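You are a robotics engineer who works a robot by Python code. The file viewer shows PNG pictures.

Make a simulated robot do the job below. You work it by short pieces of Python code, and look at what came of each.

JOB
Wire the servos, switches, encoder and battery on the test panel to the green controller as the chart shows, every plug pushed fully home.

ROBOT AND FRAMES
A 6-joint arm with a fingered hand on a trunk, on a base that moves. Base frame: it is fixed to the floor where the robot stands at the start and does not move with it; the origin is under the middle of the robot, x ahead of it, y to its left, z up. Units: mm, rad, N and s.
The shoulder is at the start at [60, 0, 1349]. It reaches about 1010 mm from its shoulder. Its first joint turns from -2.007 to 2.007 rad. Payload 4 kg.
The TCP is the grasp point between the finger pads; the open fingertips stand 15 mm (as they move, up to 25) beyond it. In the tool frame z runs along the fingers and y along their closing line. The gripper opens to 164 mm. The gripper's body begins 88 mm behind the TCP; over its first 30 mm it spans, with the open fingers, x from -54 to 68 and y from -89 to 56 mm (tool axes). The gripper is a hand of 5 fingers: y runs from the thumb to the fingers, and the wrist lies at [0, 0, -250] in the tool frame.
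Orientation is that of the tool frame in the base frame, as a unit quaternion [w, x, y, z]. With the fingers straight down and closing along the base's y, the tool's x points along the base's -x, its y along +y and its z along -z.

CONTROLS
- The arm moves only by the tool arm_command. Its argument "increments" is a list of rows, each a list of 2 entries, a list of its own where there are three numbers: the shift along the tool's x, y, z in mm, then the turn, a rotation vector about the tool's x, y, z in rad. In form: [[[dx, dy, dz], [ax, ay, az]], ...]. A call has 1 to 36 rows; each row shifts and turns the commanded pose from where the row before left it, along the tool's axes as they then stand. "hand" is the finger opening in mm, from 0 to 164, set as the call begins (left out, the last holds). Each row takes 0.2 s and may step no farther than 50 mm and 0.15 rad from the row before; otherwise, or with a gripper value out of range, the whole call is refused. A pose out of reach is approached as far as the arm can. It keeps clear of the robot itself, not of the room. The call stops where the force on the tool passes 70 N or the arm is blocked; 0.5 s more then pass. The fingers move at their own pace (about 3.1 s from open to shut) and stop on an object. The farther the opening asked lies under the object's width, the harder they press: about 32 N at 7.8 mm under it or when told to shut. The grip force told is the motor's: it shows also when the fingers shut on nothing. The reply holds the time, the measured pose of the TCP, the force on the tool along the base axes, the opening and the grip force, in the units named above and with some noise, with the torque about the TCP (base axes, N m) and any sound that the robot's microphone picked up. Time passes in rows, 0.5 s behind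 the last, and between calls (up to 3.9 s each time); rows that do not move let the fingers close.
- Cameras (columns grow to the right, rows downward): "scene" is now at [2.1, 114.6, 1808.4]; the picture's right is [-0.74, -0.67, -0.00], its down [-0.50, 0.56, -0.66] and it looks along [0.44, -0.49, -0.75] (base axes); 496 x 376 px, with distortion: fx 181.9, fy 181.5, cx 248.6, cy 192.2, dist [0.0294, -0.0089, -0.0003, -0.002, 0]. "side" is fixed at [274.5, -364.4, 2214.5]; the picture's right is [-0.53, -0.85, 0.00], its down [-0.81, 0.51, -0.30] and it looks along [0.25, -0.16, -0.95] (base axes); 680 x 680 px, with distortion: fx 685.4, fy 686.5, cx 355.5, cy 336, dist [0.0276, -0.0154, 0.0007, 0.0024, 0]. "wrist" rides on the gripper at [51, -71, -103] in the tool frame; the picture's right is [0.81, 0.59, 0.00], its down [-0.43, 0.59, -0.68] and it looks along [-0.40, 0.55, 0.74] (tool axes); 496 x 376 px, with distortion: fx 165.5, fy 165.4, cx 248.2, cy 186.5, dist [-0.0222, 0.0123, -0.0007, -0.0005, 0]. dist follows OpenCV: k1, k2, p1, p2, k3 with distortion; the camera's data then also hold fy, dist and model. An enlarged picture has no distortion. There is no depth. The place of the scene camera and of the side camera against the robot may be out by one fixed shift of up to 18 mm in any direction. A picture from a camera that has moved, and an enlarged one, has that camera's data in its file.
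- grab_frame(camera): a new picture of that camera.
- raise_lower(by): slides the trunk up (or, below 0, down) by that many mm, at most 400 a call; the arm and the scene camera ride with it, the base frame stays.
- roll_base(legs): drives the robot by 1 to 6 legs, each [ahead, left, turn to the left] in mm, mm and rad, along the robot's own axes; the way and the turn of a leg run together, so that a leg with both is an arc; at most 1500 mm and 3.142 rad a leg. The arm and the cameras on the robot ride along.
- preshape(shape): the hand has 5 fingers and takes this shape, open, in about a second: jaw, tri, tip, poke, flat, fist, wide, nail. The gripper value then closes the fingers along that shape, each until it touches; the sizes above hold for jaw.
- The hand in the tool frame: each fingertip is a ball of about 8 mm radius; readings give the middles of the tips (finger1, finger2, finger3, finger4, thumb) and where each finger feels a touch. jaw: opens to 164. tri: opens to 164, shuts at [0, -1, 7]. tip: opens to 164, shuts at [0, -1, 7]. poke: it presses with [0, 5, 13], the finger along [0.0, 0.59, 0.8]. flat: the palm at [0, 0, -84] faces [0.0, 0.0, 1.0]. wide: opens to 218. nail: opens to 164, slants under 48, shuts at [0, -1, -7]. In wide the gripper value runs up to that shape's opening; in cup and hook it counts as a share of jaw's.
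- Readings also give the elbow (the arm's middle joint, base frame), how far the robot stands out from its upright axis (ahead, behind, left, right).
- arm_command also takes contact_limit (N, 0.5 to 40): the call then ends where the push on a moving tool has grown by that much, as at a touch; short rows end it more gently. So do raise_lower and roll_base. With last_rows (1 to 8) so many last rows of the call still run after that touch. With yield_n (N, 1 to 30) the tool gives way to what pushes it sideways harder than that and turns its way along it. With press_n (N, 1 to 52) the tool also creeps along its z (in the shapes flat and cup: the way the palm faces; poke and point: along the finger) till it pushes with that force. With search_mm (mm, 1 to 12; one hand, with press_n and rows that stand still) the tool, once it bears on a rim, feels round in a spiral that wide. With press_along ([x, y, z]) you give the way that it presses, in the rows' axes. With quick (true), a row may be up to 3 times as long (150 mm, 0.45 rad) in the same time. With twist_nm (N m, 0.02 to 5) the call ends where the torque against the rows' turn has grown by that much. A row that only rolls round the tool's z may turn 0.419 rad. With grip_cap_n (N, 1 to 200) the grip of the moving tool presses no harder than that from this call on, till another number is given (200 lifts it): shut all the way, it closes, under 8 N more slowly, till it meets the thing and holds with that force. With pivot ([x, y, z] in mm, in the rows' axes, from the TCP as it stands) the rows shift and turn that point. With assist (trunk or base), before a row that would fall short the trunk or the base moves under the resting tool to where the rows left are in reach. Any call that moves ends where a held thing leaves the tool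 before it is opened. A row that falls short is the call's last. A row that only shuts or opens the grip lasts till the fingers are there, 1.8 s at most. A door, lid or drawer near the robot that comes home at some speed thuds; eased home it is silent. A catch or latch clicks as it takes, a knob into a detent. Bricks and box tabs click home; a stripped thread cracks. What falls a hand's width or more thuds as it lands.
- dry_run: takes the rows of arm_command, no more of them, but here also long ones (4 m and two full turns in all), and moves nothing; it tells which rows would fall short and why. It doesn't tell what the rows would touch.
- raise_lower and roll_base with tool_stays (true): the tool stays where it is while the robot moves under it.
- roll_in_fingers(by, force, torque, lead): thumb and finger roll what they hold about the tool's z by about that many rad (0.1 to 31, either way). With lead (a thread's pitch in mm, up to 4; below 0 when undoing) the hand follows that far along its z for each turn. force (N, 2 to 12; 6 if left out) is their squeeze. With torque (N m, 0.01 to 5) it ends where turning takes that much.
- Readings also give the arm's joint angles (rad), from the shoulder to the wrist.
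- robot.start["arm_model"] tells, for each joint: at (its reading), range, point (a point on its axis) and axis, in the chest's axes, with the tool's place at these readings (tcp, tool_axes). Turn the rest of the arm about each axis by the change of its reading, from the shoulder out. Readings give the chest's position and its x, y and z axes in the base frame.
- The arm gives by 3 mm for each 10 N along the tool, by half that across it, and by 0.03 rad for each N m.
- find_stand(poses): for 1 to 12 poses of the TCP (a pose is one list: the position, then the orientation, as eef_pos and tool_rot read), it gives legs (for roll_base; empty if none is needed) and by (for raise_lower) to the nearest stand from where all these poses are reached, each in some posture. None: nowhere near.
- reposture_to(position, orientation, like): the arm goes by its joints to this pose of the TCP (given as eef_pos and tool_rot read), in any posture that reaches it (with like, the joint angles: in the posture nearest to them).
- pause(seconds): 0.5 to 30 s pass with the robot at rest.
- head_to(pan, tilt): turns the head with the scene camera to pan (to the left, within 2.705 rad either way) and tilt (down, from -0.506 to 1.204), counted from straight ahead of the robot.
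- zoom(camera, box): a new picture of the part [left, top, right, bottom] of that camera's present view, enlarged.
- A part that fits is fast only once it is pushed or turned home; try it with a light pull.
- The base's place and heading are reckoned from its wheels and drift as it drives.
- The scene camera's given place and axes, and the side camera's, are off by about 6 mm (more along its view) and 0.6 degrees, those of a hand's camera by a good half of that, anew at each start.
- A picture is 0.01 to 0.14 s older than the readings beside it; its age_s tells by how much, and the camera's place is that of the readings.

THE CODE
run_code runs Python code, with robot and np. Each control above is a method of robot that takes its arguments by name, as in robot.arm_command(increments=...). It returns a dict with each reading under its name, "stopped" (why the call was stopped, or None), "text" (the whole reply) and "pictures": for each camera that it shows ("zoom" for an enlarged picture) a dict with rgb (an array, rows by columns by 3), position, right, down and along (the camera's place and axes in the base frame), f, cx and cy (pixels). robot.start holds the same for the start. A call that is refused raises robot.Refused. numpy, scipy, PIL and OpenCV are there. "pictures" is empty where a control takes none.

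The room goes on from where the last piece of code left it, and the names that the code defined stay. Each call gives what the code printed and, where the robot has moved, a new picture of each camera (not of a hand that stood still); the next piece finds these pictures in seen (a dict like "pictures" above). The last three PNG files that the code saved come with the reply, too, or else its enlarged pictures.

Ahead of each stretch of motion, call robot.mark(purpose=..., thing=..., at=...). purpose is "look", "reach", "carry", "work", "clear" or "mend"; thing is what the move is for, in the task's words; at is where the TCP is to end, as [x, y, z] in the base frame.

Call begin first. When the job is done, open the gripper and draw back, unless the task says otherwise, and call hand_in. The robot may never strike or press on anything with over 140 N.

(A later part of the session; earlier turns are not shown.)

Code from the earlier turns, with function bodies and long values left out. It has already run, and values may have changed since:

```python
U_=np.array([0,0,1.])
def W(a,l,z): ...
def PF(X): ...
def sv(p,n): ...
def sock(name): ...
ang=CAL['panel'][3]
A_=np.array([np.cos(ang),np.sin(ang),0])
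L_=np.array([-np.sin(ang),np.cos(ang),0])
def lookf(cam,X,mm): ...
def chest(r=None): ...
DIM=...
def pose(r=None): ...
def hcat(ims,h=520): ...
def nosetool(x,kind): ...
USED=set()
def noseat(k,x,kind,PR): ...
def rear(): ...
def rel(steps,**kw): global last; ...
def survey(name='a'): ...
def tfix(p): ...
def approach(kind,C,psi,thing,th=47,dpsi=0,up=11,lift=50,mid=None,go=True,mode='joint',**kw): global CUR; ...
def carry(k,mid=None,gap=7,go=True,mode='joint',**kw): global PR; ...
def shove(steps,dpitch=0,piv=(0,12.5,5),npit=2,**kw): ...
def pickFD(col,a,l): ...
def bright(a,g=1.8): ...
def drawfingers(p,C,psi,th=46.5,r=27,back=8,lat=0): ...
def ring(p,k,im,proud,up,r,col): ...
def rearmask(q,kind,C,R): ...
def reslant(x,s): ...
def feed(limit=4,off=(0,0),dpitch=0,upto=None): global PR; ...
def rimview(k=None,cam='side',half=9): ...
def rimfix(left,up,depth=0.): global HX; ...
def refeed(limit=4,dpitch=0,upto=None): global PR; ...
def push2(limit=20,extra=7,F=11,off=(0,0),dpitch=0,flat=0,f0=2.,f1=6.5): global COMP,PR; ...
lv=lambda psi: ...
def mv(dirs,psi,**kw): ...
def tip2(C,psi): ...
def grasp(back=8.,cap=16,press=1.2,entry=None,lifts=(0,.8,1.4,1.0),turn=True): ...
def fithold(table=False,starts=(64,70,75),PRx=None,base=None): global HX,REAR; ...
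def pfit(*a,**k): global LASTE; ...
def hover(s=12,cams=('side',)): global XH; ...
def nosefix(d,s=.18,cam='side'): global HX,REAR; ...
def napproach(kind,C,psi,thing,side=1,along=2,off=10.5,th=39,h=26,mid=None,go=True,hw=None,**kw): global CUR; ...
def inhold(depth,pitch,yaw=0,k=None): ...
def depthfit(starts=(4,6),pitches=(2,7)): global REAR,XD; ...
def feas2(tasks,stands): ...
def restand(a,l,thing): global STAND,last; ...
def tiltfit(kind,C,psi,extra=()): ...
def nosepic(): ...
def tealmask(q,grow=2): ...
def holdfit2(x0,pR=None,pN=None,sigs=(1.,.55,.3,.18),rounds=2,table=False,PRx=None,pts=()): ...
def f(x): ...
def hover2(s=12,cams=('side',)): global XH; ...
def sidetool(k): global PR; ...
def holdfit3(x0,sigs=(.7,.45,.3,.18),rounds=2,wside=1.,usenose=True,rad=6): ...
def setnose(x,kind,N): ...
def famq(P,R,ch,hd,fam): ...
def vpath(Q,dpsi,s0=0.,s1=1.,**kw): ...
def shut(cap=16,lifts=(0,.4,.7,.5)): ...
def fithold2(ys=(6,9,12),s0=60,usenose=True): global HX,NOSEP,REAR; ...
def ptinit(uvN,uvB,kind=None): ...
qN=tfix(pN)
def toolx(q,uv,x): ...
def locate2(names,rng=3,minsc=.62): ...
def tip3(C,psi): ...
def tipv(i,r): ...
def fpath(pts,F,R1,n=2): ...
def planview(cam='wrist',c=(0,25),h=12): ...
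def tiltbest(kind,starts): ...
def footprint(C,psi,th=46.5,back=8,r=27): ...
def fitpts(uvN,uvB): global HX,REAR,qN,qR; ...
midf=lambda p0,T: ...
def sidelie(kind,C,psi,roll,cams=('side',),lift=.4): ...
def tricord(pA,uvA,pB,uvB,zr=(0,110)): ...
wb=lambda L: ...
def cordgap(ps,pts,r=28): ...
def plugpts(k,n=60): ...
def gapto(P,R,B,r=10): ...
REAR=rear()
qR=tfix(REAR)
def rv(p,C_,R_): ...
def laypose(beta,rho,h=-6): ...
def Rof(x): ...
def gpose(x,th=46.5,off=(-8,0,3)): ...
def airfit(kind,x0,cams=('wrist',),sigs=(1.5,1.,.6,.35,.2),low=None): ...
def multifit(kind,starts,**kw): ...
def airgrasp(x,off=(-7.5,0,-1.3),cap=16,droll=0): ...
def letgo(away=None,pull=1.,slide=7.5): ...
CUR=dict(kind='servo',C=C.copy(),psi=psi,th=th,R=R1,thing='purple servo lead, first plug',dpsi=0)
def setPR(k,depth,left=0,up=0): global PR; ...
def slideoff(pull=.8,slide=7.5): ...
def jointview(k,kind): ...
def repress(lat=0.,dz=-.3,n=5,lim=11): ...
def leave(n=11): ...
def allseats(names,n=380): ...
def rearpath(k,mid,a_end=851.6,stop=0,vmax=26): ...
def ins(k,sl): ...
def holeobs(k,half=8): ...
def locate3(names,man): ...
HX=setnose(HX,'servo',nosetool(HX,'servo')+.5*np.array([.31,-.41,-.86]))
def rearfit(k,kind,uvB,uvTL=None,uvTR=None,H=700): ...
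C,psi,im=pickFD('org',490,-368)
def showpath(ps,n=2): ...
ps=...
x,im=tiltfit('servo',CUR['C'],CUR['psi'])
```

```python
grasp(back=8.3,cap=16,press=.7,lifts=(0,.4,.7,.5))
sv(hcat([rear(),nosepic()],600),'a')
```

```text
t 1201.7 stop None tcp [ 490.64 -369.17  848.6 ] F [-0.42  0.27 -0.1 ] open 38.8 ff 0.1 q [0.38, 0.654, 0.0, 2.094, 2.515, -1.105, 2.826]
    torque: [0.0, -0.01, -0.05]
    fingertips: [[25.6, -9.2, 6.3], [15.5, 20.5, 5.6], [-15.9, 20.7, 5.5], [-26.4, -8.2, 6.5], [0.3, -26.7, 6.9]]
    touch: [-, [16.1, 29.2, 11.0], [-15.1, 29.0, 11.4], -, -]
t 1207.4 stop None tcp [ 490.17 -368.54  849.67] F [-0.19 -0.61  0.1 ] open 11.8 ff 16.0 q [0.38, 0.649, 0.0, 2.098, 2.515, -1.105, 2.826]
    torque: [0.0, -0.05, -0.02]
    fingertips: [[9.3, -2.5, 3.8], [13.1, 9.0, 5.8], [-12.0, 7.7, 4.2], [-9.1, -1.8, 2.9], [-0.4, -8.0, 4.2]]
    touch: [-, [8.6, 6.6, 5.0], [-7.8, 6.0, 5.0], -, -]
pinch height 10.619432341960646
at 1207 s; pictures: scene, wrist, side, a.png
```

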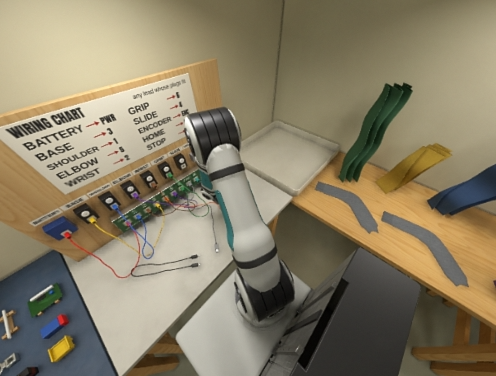

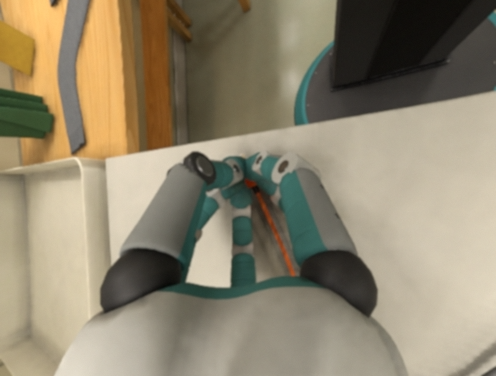

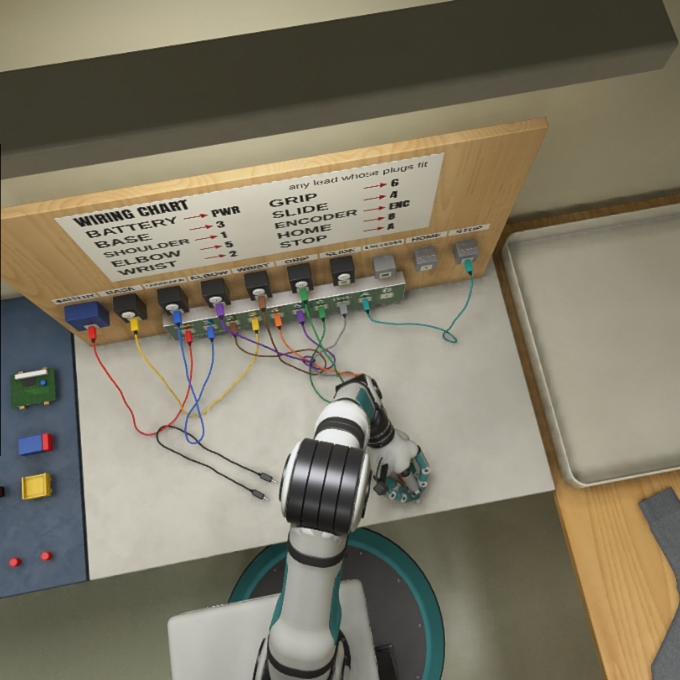

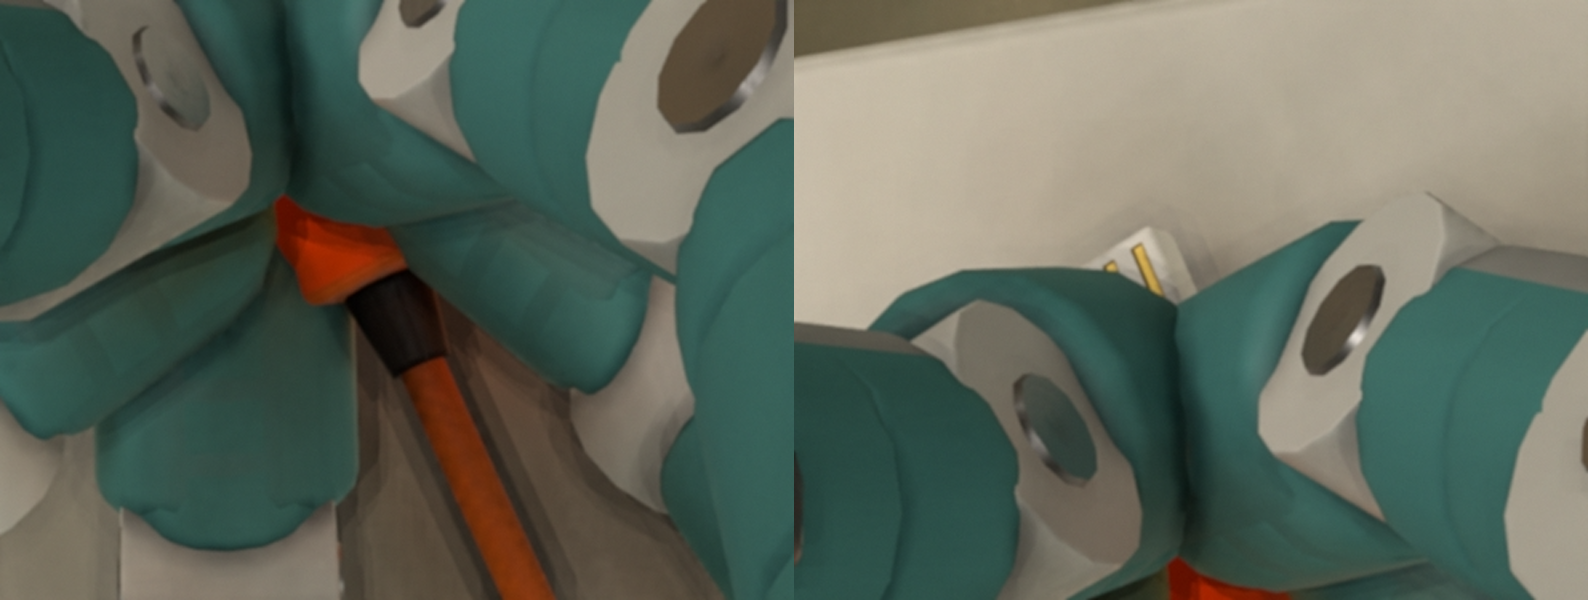

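```python
fitpts([1150-794,226],[421,364])
print(HX,np.degrees(HX[3:]),nosetool(HX,'servo'))
ps=carry('SLIDE',mid=lambda p0,T:[p0+W(30,-45,130)-W(0,0,0),T-130*A_-70*L_+20*U_],gap=10,s0=.08,s1=.88,fam='+',go=False);showpath(ps)
```

```text
init [ 0.17  4.74 12.88] [-0.02 50.64  0.33] [ 0.03 -0.07  0.01  0.05 -0.06 -0.01  0.15]
hold [-0.26  6.97 16.11] roll,slant,yaw [ 1.36 43.06  1.5 ] nose [-0.78 -7.64 29.76] priors [-0.67 -3.07  0.18] [(4282, 0.534), (1370, 0.107)] low 7.44 sd [0.09 0.13 0.19] [1.19 0.77 0.23]
[-0.26  6.97 16.11  0.    0.75  0.03] [ 0.   43.06  1.5 ] [-0.78 -7.64 29.76]
plan: 28 rows, margin 0.10 (end 0.53), max dq 0.03, table 5.1 (mid 42.4), panel 6.1, pitch -16..-4, q end [0.39 0.28 0.   2.03 1.14 0.27 1.74]
every row is in reach
[ 492. -371.  856.] wrist [ 656. -295. 1029.] head -155 slant 46
[ 505. -381.  890.] wrist [ 655. -295. 1070.] head -150 slant 44
[ 521. -389.  916.] wrist [ 631. -277. 1110.] head -134 slant 39
[ 539. -394.  936.] wrist [ 606. -263. 1138.] head -117 slant 36
[ 560. -397.  953.] wrist [ 583. -255. 1158.] head -99 slant 35
[ 583. -397.  969.] wrist [ 564. -253. 1172.] head -82 slant 36
[ 609. -395.  983.] wrist [ 550. -256. 1183.] head -67 slant 37
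[ 636. -391.  996.] wrist [ 544. -264. 1190.] head -54 slant 39
[ 664. -385. 1006.] wrist [ 544. -275. 1196.] head -42 slant 41
[ 694. -376. 1016.] wrist [ 552. -289. 1202.] head -32 slant 42
[ 725. -365. 1023.] wrist [ 567. -303. 1207.] head -21 slant 43
[ 758. -351. 1028.] wrist [ 590. -318. 1211.] head -11 slant 43
[ 795. -333. 1030.] wrist [ 625. -329. 1213.] head -1 slant 43
[ 839. -313. 1028.] wrist [ 669. -308. 1210.] head -1 slant 43
at 1207 s; pictures: scene, wrist, side, a.png
```

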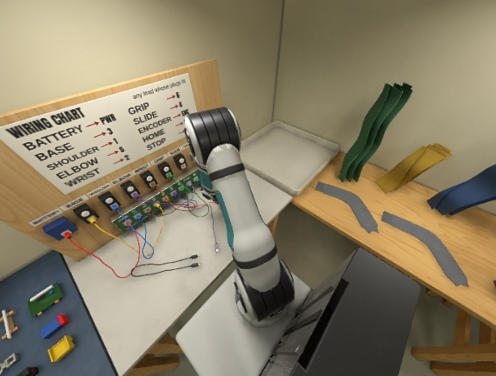

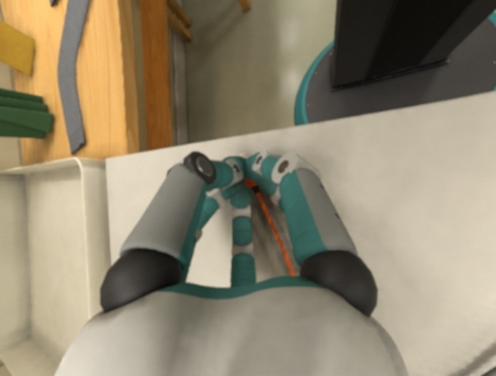

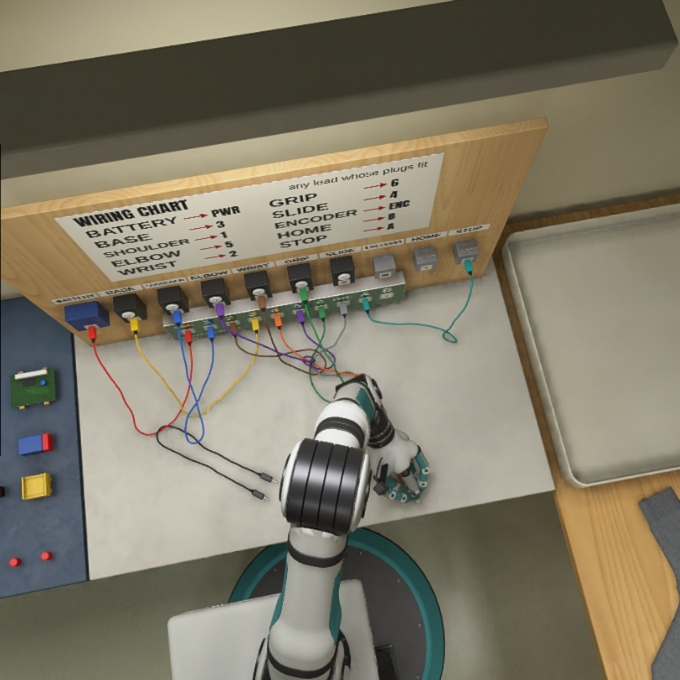

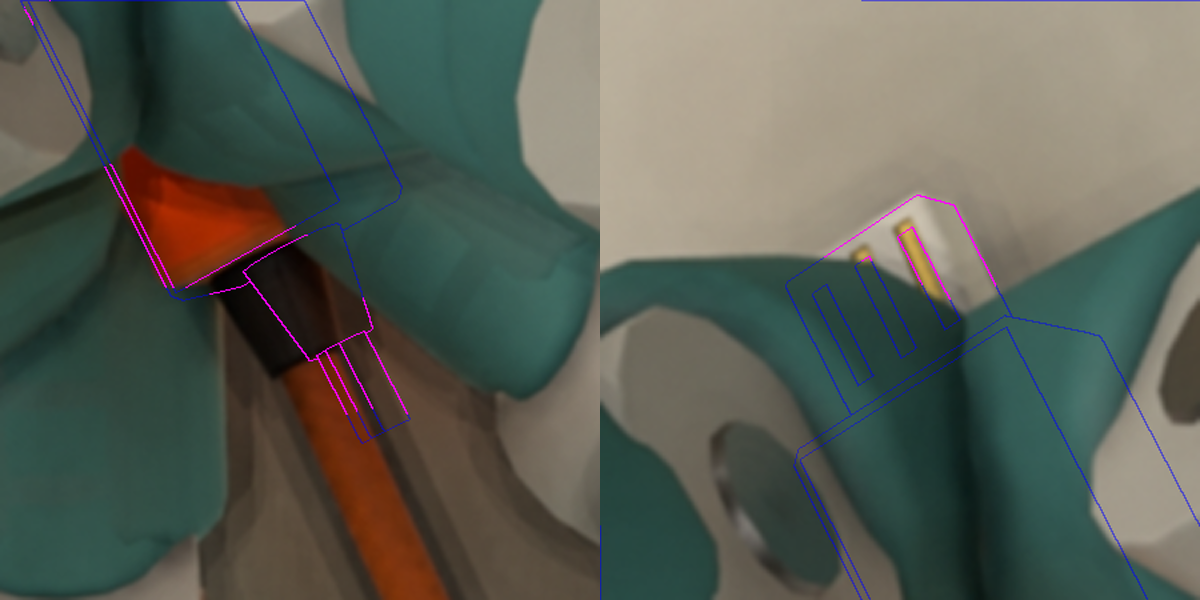

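```python
def fitpts(uvN,uvB,sB=.12):
    global REAR,qR,qN,HX
    REAR=rear();pN=nosepic();qR=tfix(REAR);qN=tfix(pN);uvN=np.array(uvN)/1.6;uvB=np.array(uvB)/1.6;d=DIM[CUR['kind']]
    x0=ptinit(uvN,uvB)
    x1,ims=holdfit2(x0,REAR,pN,sigs=(.35,.3,.25,.18),pts=[(qN,[12+d[4]-d[7],-d[5]/2,d[6]/2],uvN,.1),(qR,[-18.6,0,0],uvB,sB)]);HX=x1.copy();HX[3]=0;sv(hcat(ims,600),'a');return x0
x0=fitpts([1150-794,226],[421,364],sB=.06)
```

```text
init [ 0.17  4.74 12.88] [-0.02 50.64  0.33] [ 0.03 -0.07  0.01  0.05 -0.06 -0.01  0.15]
hold [-0.2   5.13 13.53] roll,slant,yaw [ 0.56 48.8  -0.04] nose [-0.18 -8.04 28.58] priors [-0.93 -1.71 -0.25  0.41 -0.39] [(4470, 0.699), (1358, 0.093)] low 10.74 sd [0.07 0.11 0.15] [1.57 0.41 0.18]
at 1207 s; pictures: a.png
```

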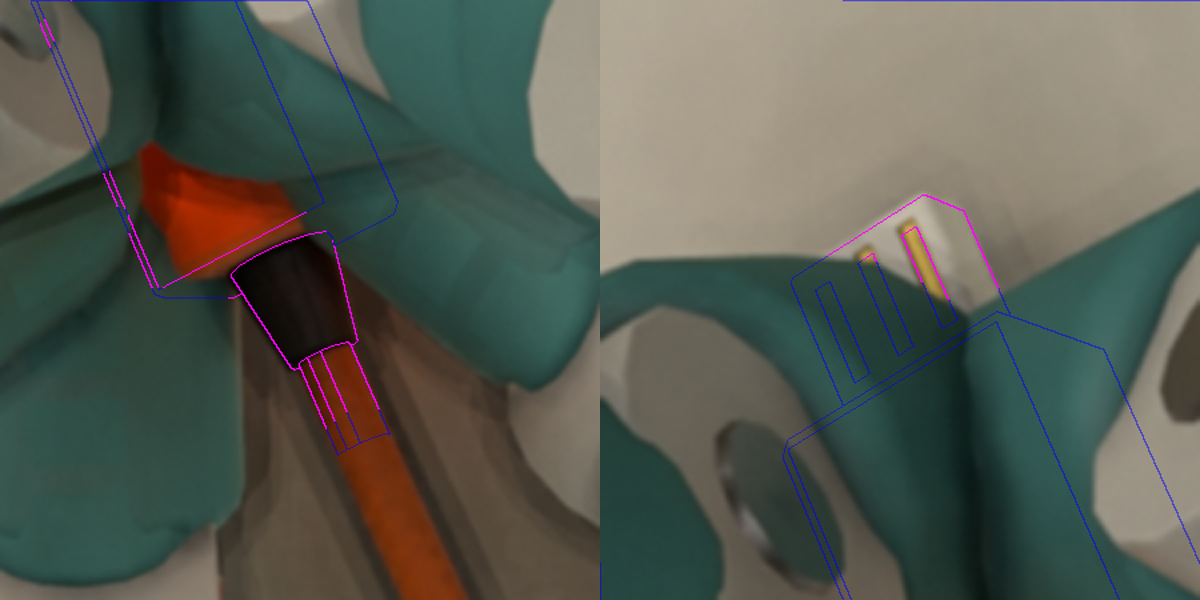

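```python
HX=(HX+x0)/2;HX[3]=0;H0=HX.copy()
ps=carry('SLIDE',mid=lambda p0,T:[p0+W(30,-45,130)-W(0,0,0),T-130*A_-70*L_+20*U_],gap=10,s0=.08,s1=.88,fam='+',go=True)
sv(hcat([rear(),nosepic()],600),'a')
sv(bright(lookf('side',sock('SLIDE')-10*A_,18)['rgb'],1.2),'b')
```

```text
plan: 28 rows, margin 0.14 (end 0.46), max dq 0.03, table 5.1 (mid 42.5), panel 10.4, pitch -21..-0, q end [0.41 0.28 0.   2.1  1.78 0.32 1.07]
every row is in reach
t 1213.3 stop None tcp [ 844.84 -310.9  1023.02] F [-0.35  0.08  0.3 ] open 11.8 ff 15.7 q [0.414, 0.284, 0.0, 2.098, 1.773, 0.312, 1.084]
    torque: [-0.03, 0.03, 0.02]
    fingertips: [[7.3, -2.1, 2.6], [13.1, 9.0, 5.8], [-12.0, 7.7, 4.2], [-7.8, -2.1, 3.4], [-0.4, -8.0, 4.2]]
    touch: [-, [7.7, 6.0, 4.9], [-8.2, 6.0, 4.8], -, -]
located by ['B', 'ENCODER'] shift [-0.06 -0.12 -0.27] turn mrad [ 0.02 -0.51 -0.01] sd [0.37 0.3  0.74] chi 0.11
nose in, left, up [-9.83 -1.98 -0.08] yaw, pitch [-0.28 -0.18]
at 1213 s; pictures: scene, wrist, side, a.png, b.png
```

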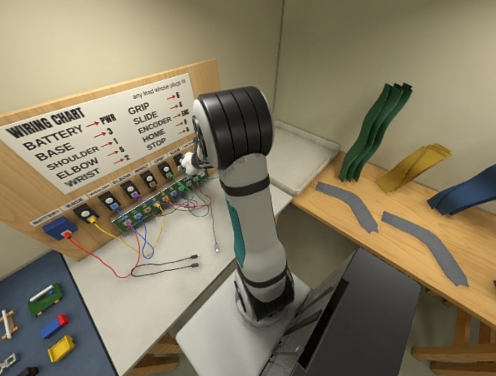

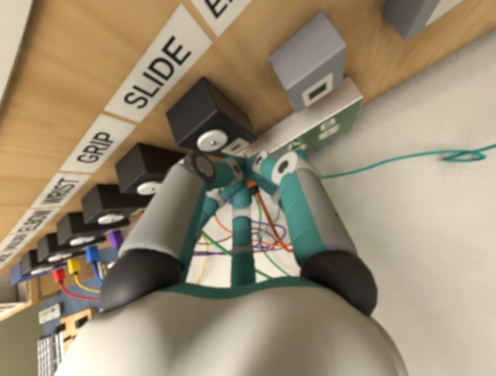

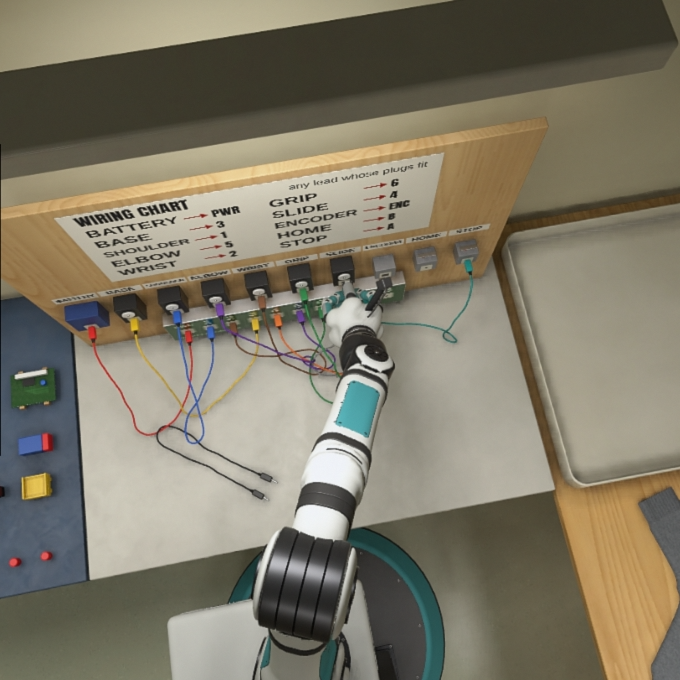

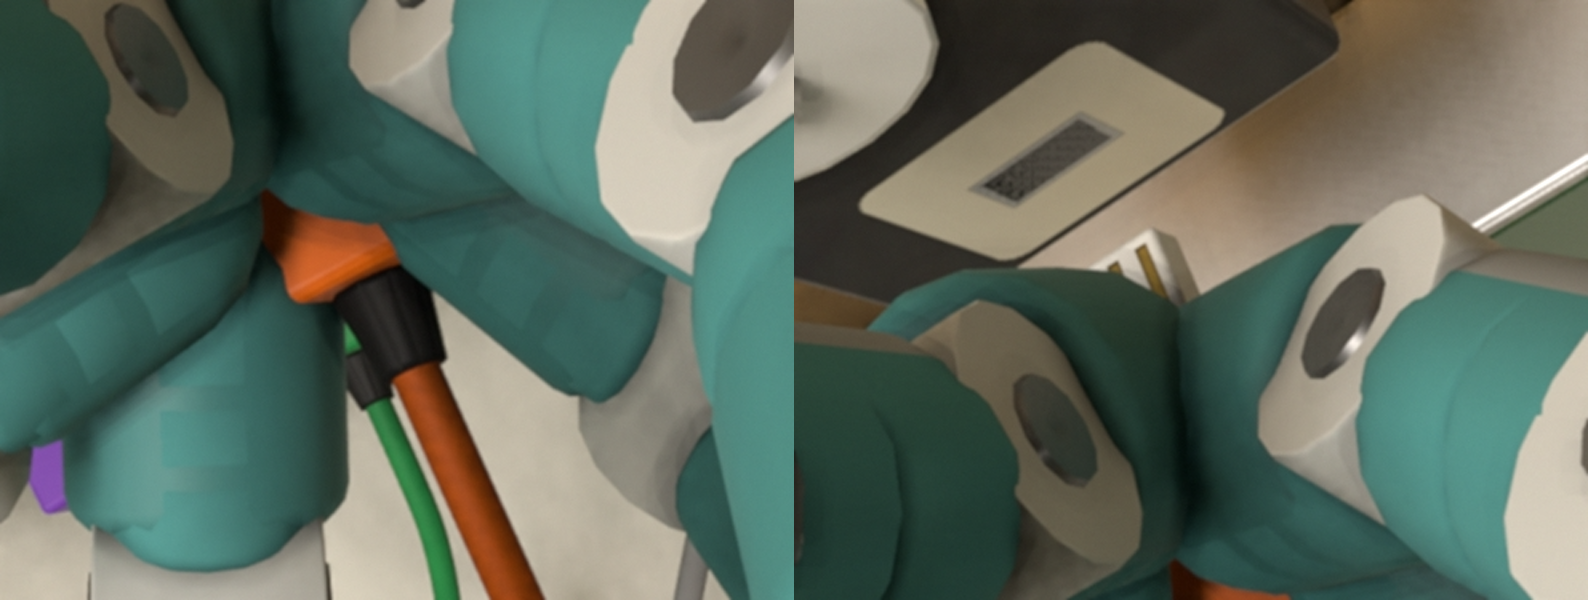

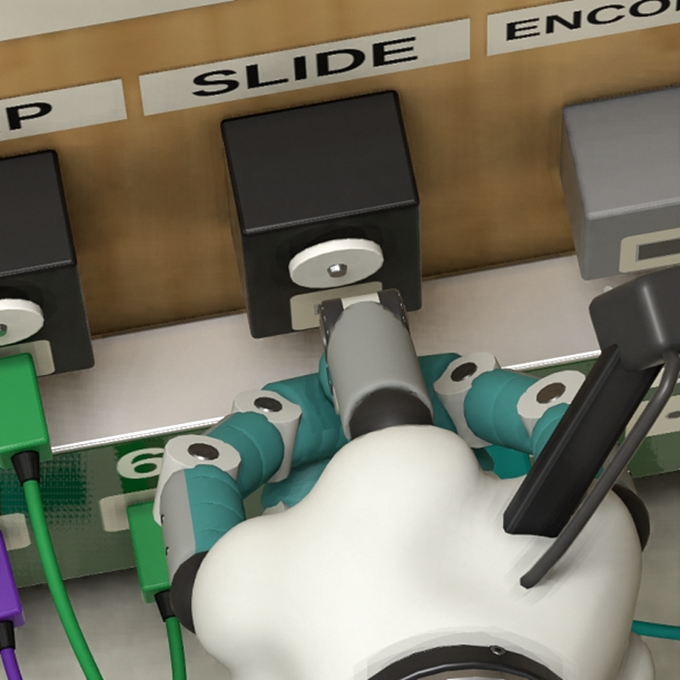

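```python
o1,v1=holeobs('SLIDE');sv(v1,'b')
PR=locate3(['ENCODER','B'],[o1])
x0=fitpts([1152-794,229],[417,368],sB=.08)
print(nosetool(x0,'servo'),nosetool(HX,'servo'),nosetool(H0,'servo'))
noseat('SLIDE',HX,'servo',PR)
```

```text
SLIDE hole at right, down -0.4 -0.46 size [9.09 4.95]
located by ['ENCODER', 'B'] + 1 shift [ 0.19 -0.25 -0.77] turn [ 0.46 -0.03  0.25] res [ 0.1 -0.   0.1  0.1  0.2 -0.  -0.1 -0.1 -0.1]
init [ 0.13  4.93 13.06] [-0.04 52.03  0.82] [ 0.06 -0.16  0.01  0.12 -0.13 -0.02  0.36]
hold [ 0.36  4.52 12.4 ] roll,slant,yaw [-0.23 53.87  1.51] nose [-0.16 -7.27 28.54] priors [ 0.57  0.19  0.78 -0.99  0.69] [(4424, 0.43), (2271, 0.385)] low 185.36 sd [0.12 0.15 0.22] [1.7  0.5  0.25]
[-0.15 -7.37 28.83] [-0.16 -7.27 28.54] [-0.06 -7.99 28.46]
nose in, left, up [-9.99 -2.   -1.19] yaw, pitch [ 1.09 -4.37]
at 1213 s; pictures: b.png, a.png
```

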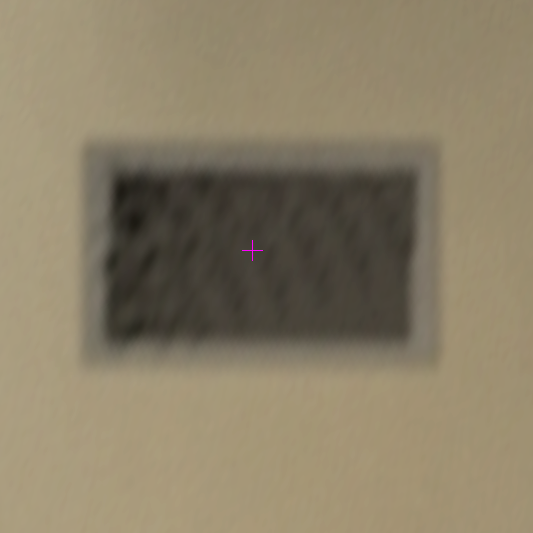

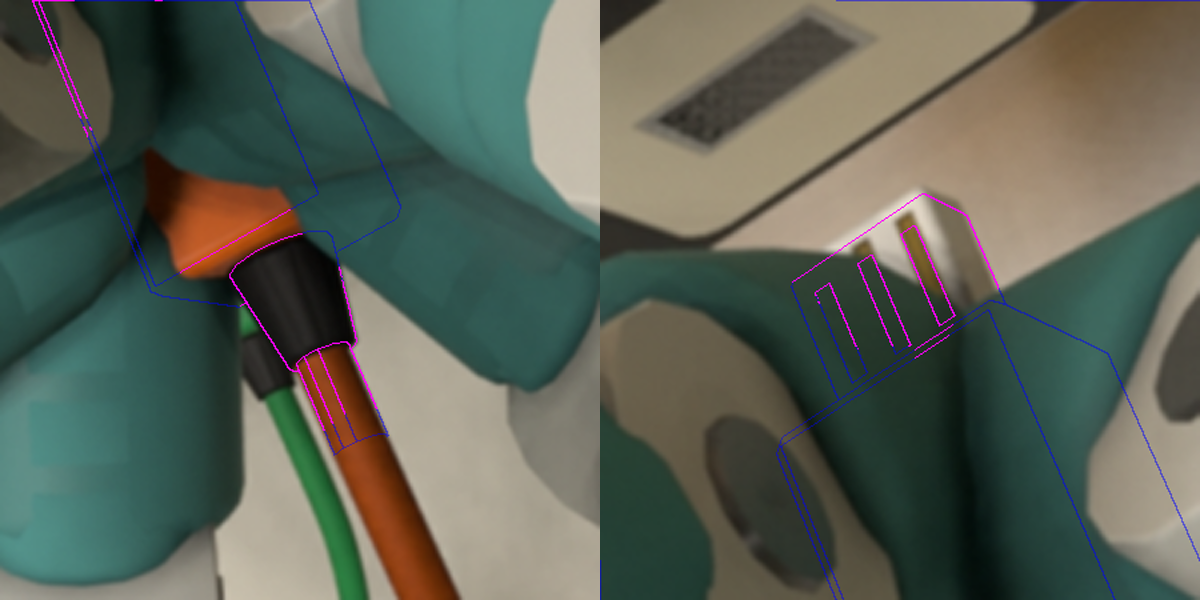

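```python
PR=locate2(['SLIDE','ENCODER','B'],minsc=.8)
HX=(HX+x0)/2;HX[3]=0
HX=setnose(HX,'servo',np.array([-.15,-7.38,28.72])+.5*np.array([.31,-.41,-.86]));print(HX,np.degrees(HX[3:]))
d=noseat('SLIDE',HX,'servo',PR)
if np.abs(PF(PR[0]-pose()[0])).max()<1.2:
    d=feed(limit=4,dpitch=np.radians(2),upto=4.5)
    sv(hcat([jointview('SLIDE','servo'),nosepic()],600),'a')
```

```text
located by [('SLIDE', 0.9), ('ENCODER', 0.96), ('B', 0.94)] shift [ 0.04 -0.19 -0.49] turn mrad [ 0.23 -0.28  0.26] sd [0.19 0.11 0.29] res [-0.1 -0.  -0.1  0.  -0.1  0.   0.1  0.1  0. ]
[ 0.41  4.46 12.33  0.    0.92  0.02] [ 0.   52.95  1.17]
nose in, left, up [-10.12  -2.11  -0.51] yaw, pitch [ 0.75 -3.43]
nose in, left, up [-10.12  -2.11  -0.51] yaw, pitch [ 0.75 -3.43]
t 1215.9 stop stopped in row 10: the force on the tool changed by as much as was asked; the commanded pose now lies on the row's line, as far along as the tool got tcp [ 855.68 -308.39 1021.41] F [-0.57  0.64  0.6 ] open 11.8 ff 15.6 q [0.408, 0.316, 0.0, 2.126, 2.178, 0.389, 0.698]
    torque: [0.0, 0.0, 0.03]
    fingertips: [[7.3, -2.1, 2.6], [13.1, 9.0, 5.8], [-12.0, 7.7, 4.2], [-7.8, -2.1, 3.4], [-0.4, -8.0, 4.2]]
    touch: [-, [8.9, 6.8, 5.3], [-8.3, 5.8, 5.3], -, -]
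    stopped in row 10: the force on the tool changed by as much as was asked; the commanded pose now lies on the row's line, as far along as the tool got
located by ['B', 'ENCODER'] shift [-0.37 -0.56 -0.45] turn mrad [-0.63 -0.15 -0.13] sd [0.39 0.33 0.75] chi 0.15
nose in, left, up [ 1.43 -0.33  0.66] yaw, pitch [0.01 2.35]
at 1216 s; pictures: scene, wrist, side, c.png, a.png
```

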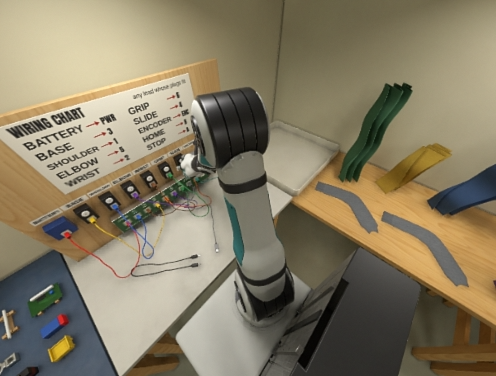

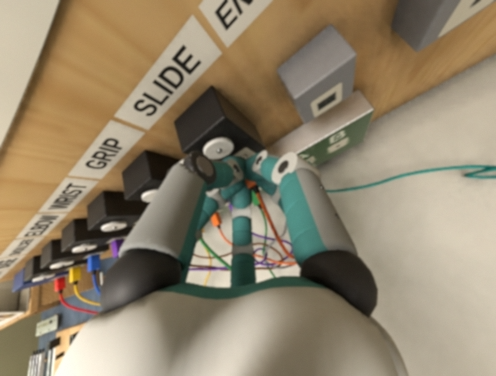

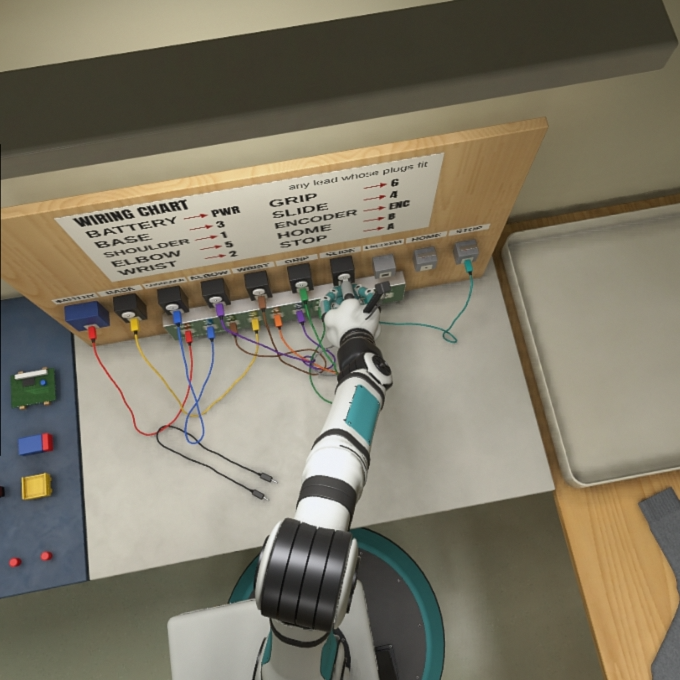

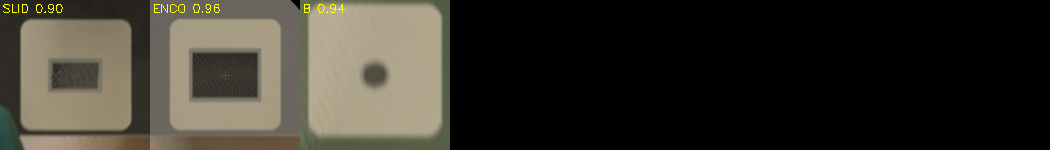

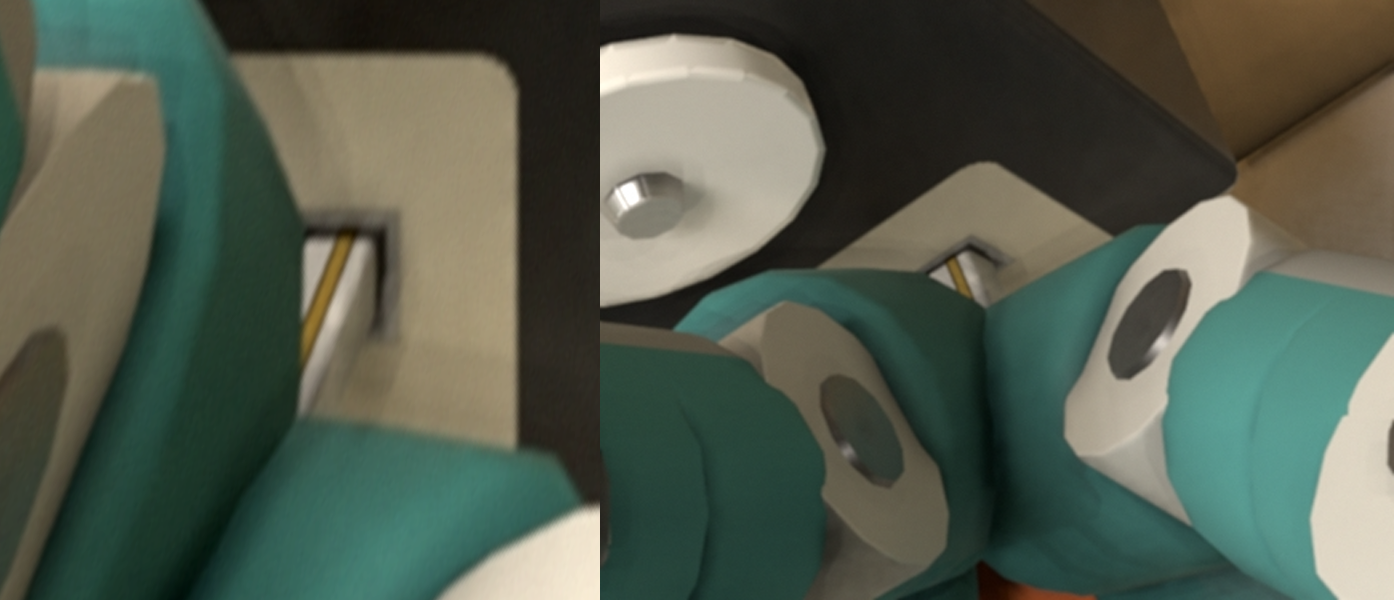

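```python
d=push2(extra=7,dpitch=np.radians(2),flat=np.radians(6),f0=0,f1=5,off=(-.6,1.2))
sv(hcat([jointview('SLIDE','servo'),rear(),bright(lookf('side',sock('SLIDE')-10*A_,18)['rgb'],1.2)],560),'a')
```

```text
nose in, left, up [ 1.43 -0.33  0.66] yaw, pitch [0.01 2.35]
t 1218.2 stop None tcp [ 861.14 -308.66 1021.22] F [-10.19   0.58   0.8 ] open 11.7 ff 15.9 q [0.41, 0.347, 0.0, 2.143, 2.377, 0.494, 0.501]
    torque: [0.06, 0.11, 0.06]
    fingertips: [[7.3, -2.1, 2.6], [13.1, 9.0, 5.8], [-12.0, 7.7, 4.2], [-7.8, -2.1, 3.4], [-0.4, -8.0, 4.2]]
    touch: [-, [7.7, 6.7, 5.3], [-8.4, 6.1, 4.8], -, -]
    heard: snap
located by ['B', 'ENCODER'] shift [ 0.22 -0.27  0.37] turn mrad [ 0.51 -0.15  0.04] sd [0.38 0.32 0.68] chi 0.13
nose in, left, up [ 8.27 -0.43  3.83] yaw, pitch [-0.13  7.57]
at 1218 s; pictures: scene, wrist, side, a.png
```

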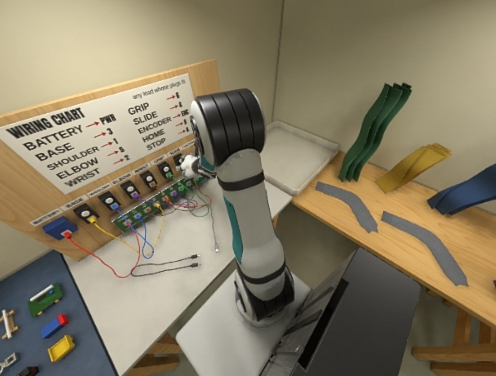

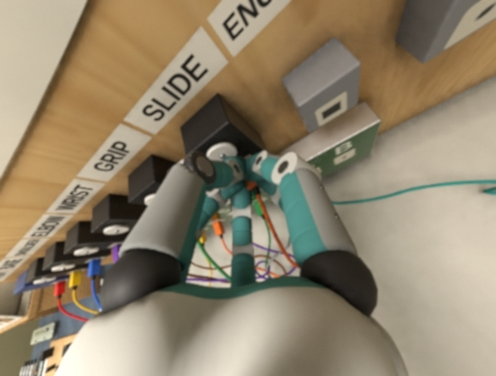

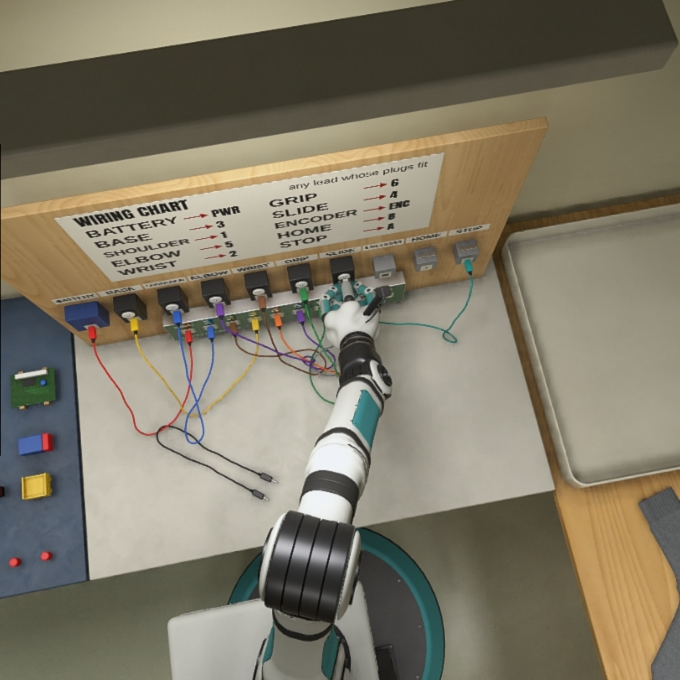

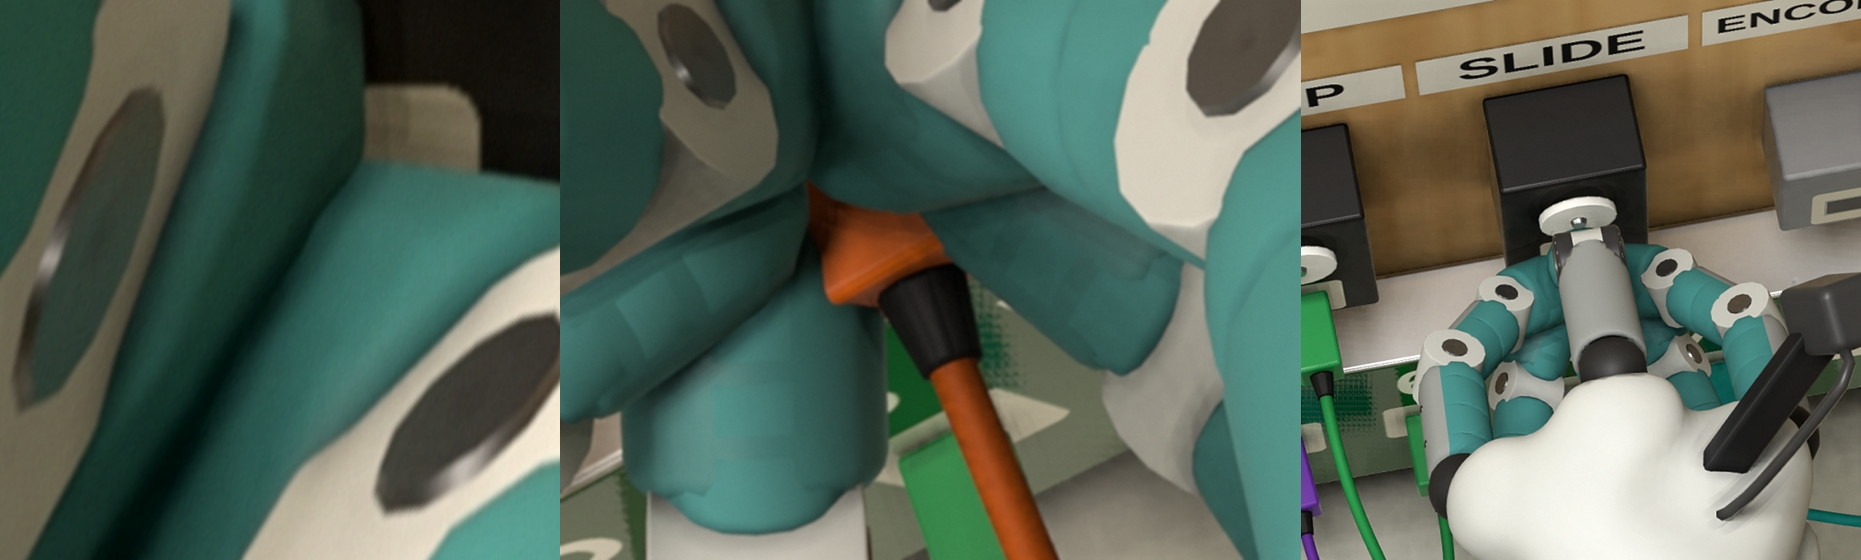

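```python
slideoff(pull=.3,slide=10)
sv(hcat([jointview('SLIDE','servo'),bright(rear()['rgb'],1.2),bright(lookf('side',sock('SLIDE')-10*A_,18)['rgb'],1.2)],560),'a')
```

```text
t 1219.1 stop None tcp [ 860.47 -308.54 1021.98] F [-2.62 -0.15  1.6 ] open 11.7 ff 16.1 q [0.414, 0.342, 0.0, 2.15, 2.374, 0.501, 0.501]
    torque: [0.01, 0.06, 0.03]
    fingertips: [[7.3, -2.1, 2.6], [13.1, 9.0, 5.8], [-12.0, 7.7, 4.2], [-7.8, -2.1, 3.4], [-0.4, -8.0, 4.2]]
    touch: [-, [7.9, 6.1, 4.8], [-8.2, 6.0, 5.2], -, -]
t 1220.2 stop None tcp [ 860.24 -309.   1022.26] F [-3.25  1.21  2.2 ] open 13.3 ff 1.6 q [0.414, 0.342, 0.0, 2.152, 2.375, 0.503, 0.499]
    mean force: [-2.81, 1.49, 1.25]
    torque: [-0.01, 0.03, -0.01]
    fingertips: [[11.5, -3.6, 4.7], [13.7, 9.8, 6.1], [-12.2, 10.5, 6.0], [-10.8, -3.4, 4.8], [0.0, -12.3, 4.9]]
    touch: [-, [7.8, 8.7, 7.0], [-8.3, 7.8, 7.0], -, [-0.4, -12.5, 6.1]]
t 1221.9 stop None tcp [ 852.   -309.04 1021.29] F [-0.42  0.27  1.2 ] open 11.3 ff 1.3 q [0.422, 0.326, 0.0, 2.178, 2.377, 0.515, 0.49]
    torque: [0.01, 0.04, -0.04]
    fingertips: [[12.1, -4.3, 5.9], [11.0, 12.1, 6.4], [-11.5, 11.3, 7.0], [-11.7, -3.9, 5.5], [-0.7, -12.2, 6.5]]
    touch: [-, [7.1, 11.9, 13.5], [-6.9, 10.7, 12.8], -, -]
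at 1222 s; pictures: scene, wrist, side, a.png
```

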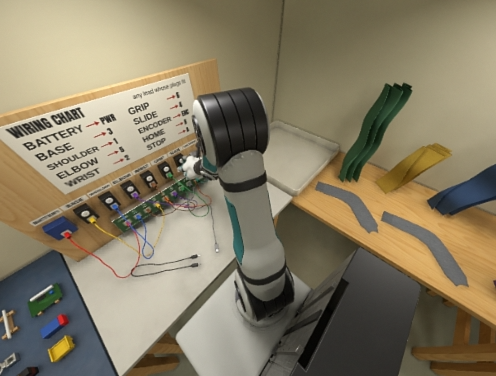

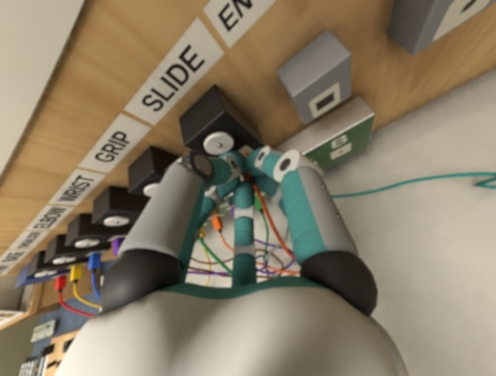

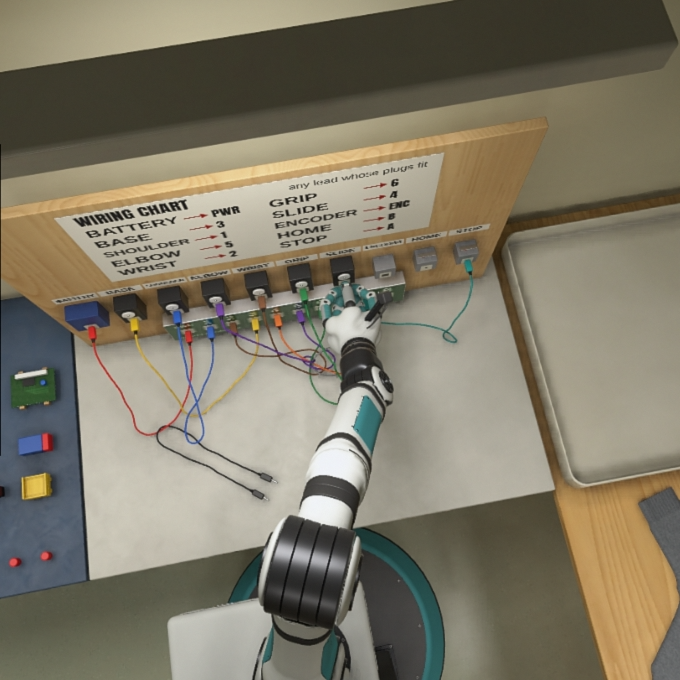

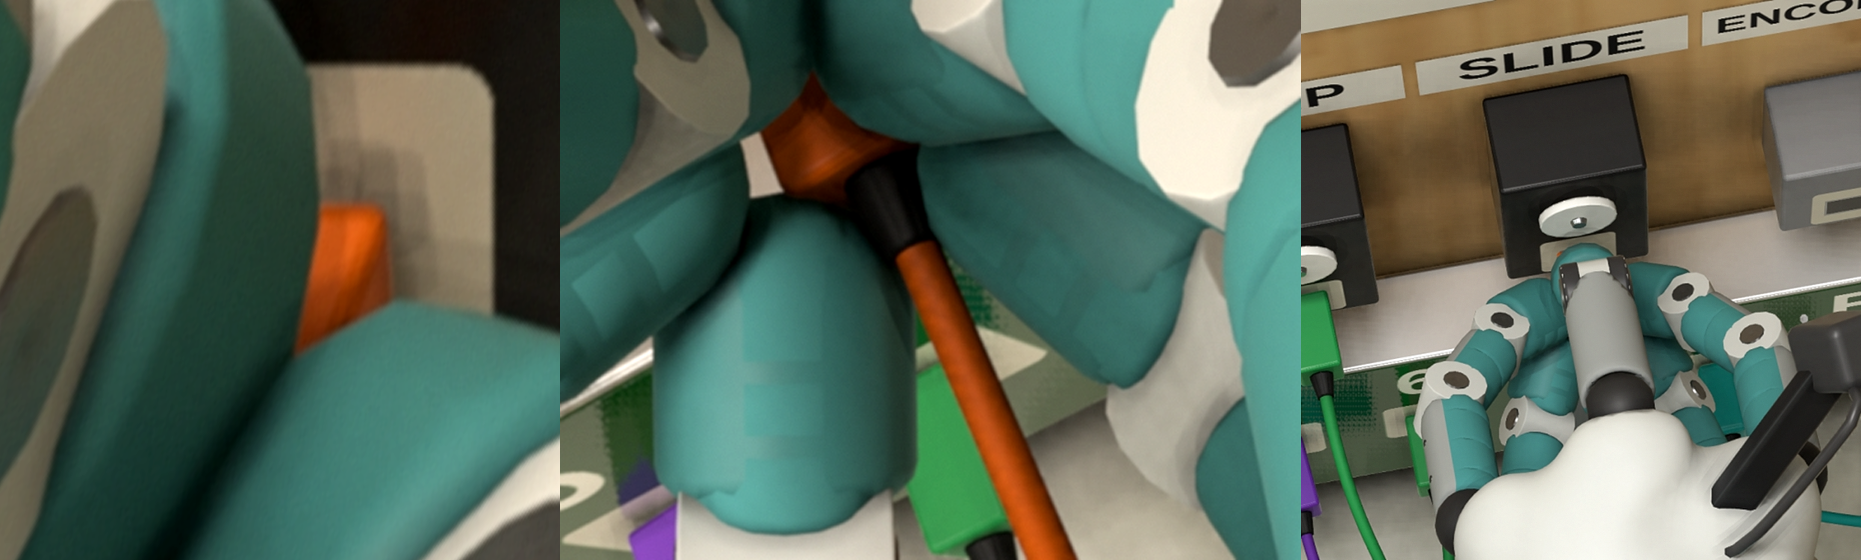

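```python
robot.mark(purpose='work',thing=CUR['thing']+': press fully home in SLIDE',at=W(852,-309,1021.5).tolist())
rel([(-.6,0,.3)]*2,hand=6,grip_cap_n=14)
shove([(1.4,0,-.2)]*7,contact_limit=11)
sv(hcat([jointview('SLIDE','servo'),bright(rear()['rgb'],1.2),bright(lookf('side',sock('SLIDE')-10*A_,18)['rgb'],1.2)],560),'a')
```

```text
t 1222.8 stop None tcp [ 850.16 -308.7  1021.76] F [ 0.99  0.49 -1.  ] open 11.4 ff 13.5 q [0.424, 0.321, 0.0, 2.183, 2.374, 0.517, 0.492]
    torque: [0.01, 0.0, 0.04]
    fingertips: [[8.4, -1.8, 4.8], [11.0, 9.1, 5.6], [-11.8, 9.4, 5.9], [-8.7, -2.5, 3.9], [-0.6, -8.1, 5.4]]
    touch: [-, [8.3, 7.9, 11.2], [-7.2, 8.3, 10.8], -, -]
t 1224.6 stop stopped in row 7: the force on the tool changed by as much as was asked; the commanded pose now lies on the row's line, as far along as the tool got tcp [ 852.65 -309.48 1022.26] F [-4.26 -0.35  1.2 ] open 10.9 ff 13.9 q [0.422, 0.326, 0.0, 2.176, 2.375, 0.513, 0.492]
    torque: [-0.01, 0.03, -0.01]
    fingertips: [[8.2, -2.5, 2.7], [11.0, 9.1, 5.6], [-11.8, 9.4, 5.9], [-8.5, -2.1, 2.8], [0.0, -7.7, 3.7]]
    touch: [-, [8.2, 7.3, 10.4], [-8.1, 7.4, 9.5], -, -]
    stopped in row 7: the force on the tool changed by as much as was asked; the commanded pose now lies on the row's line, as far along as the tool got
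at 1225 s; pictures: scene, wrist, side, a.png
```

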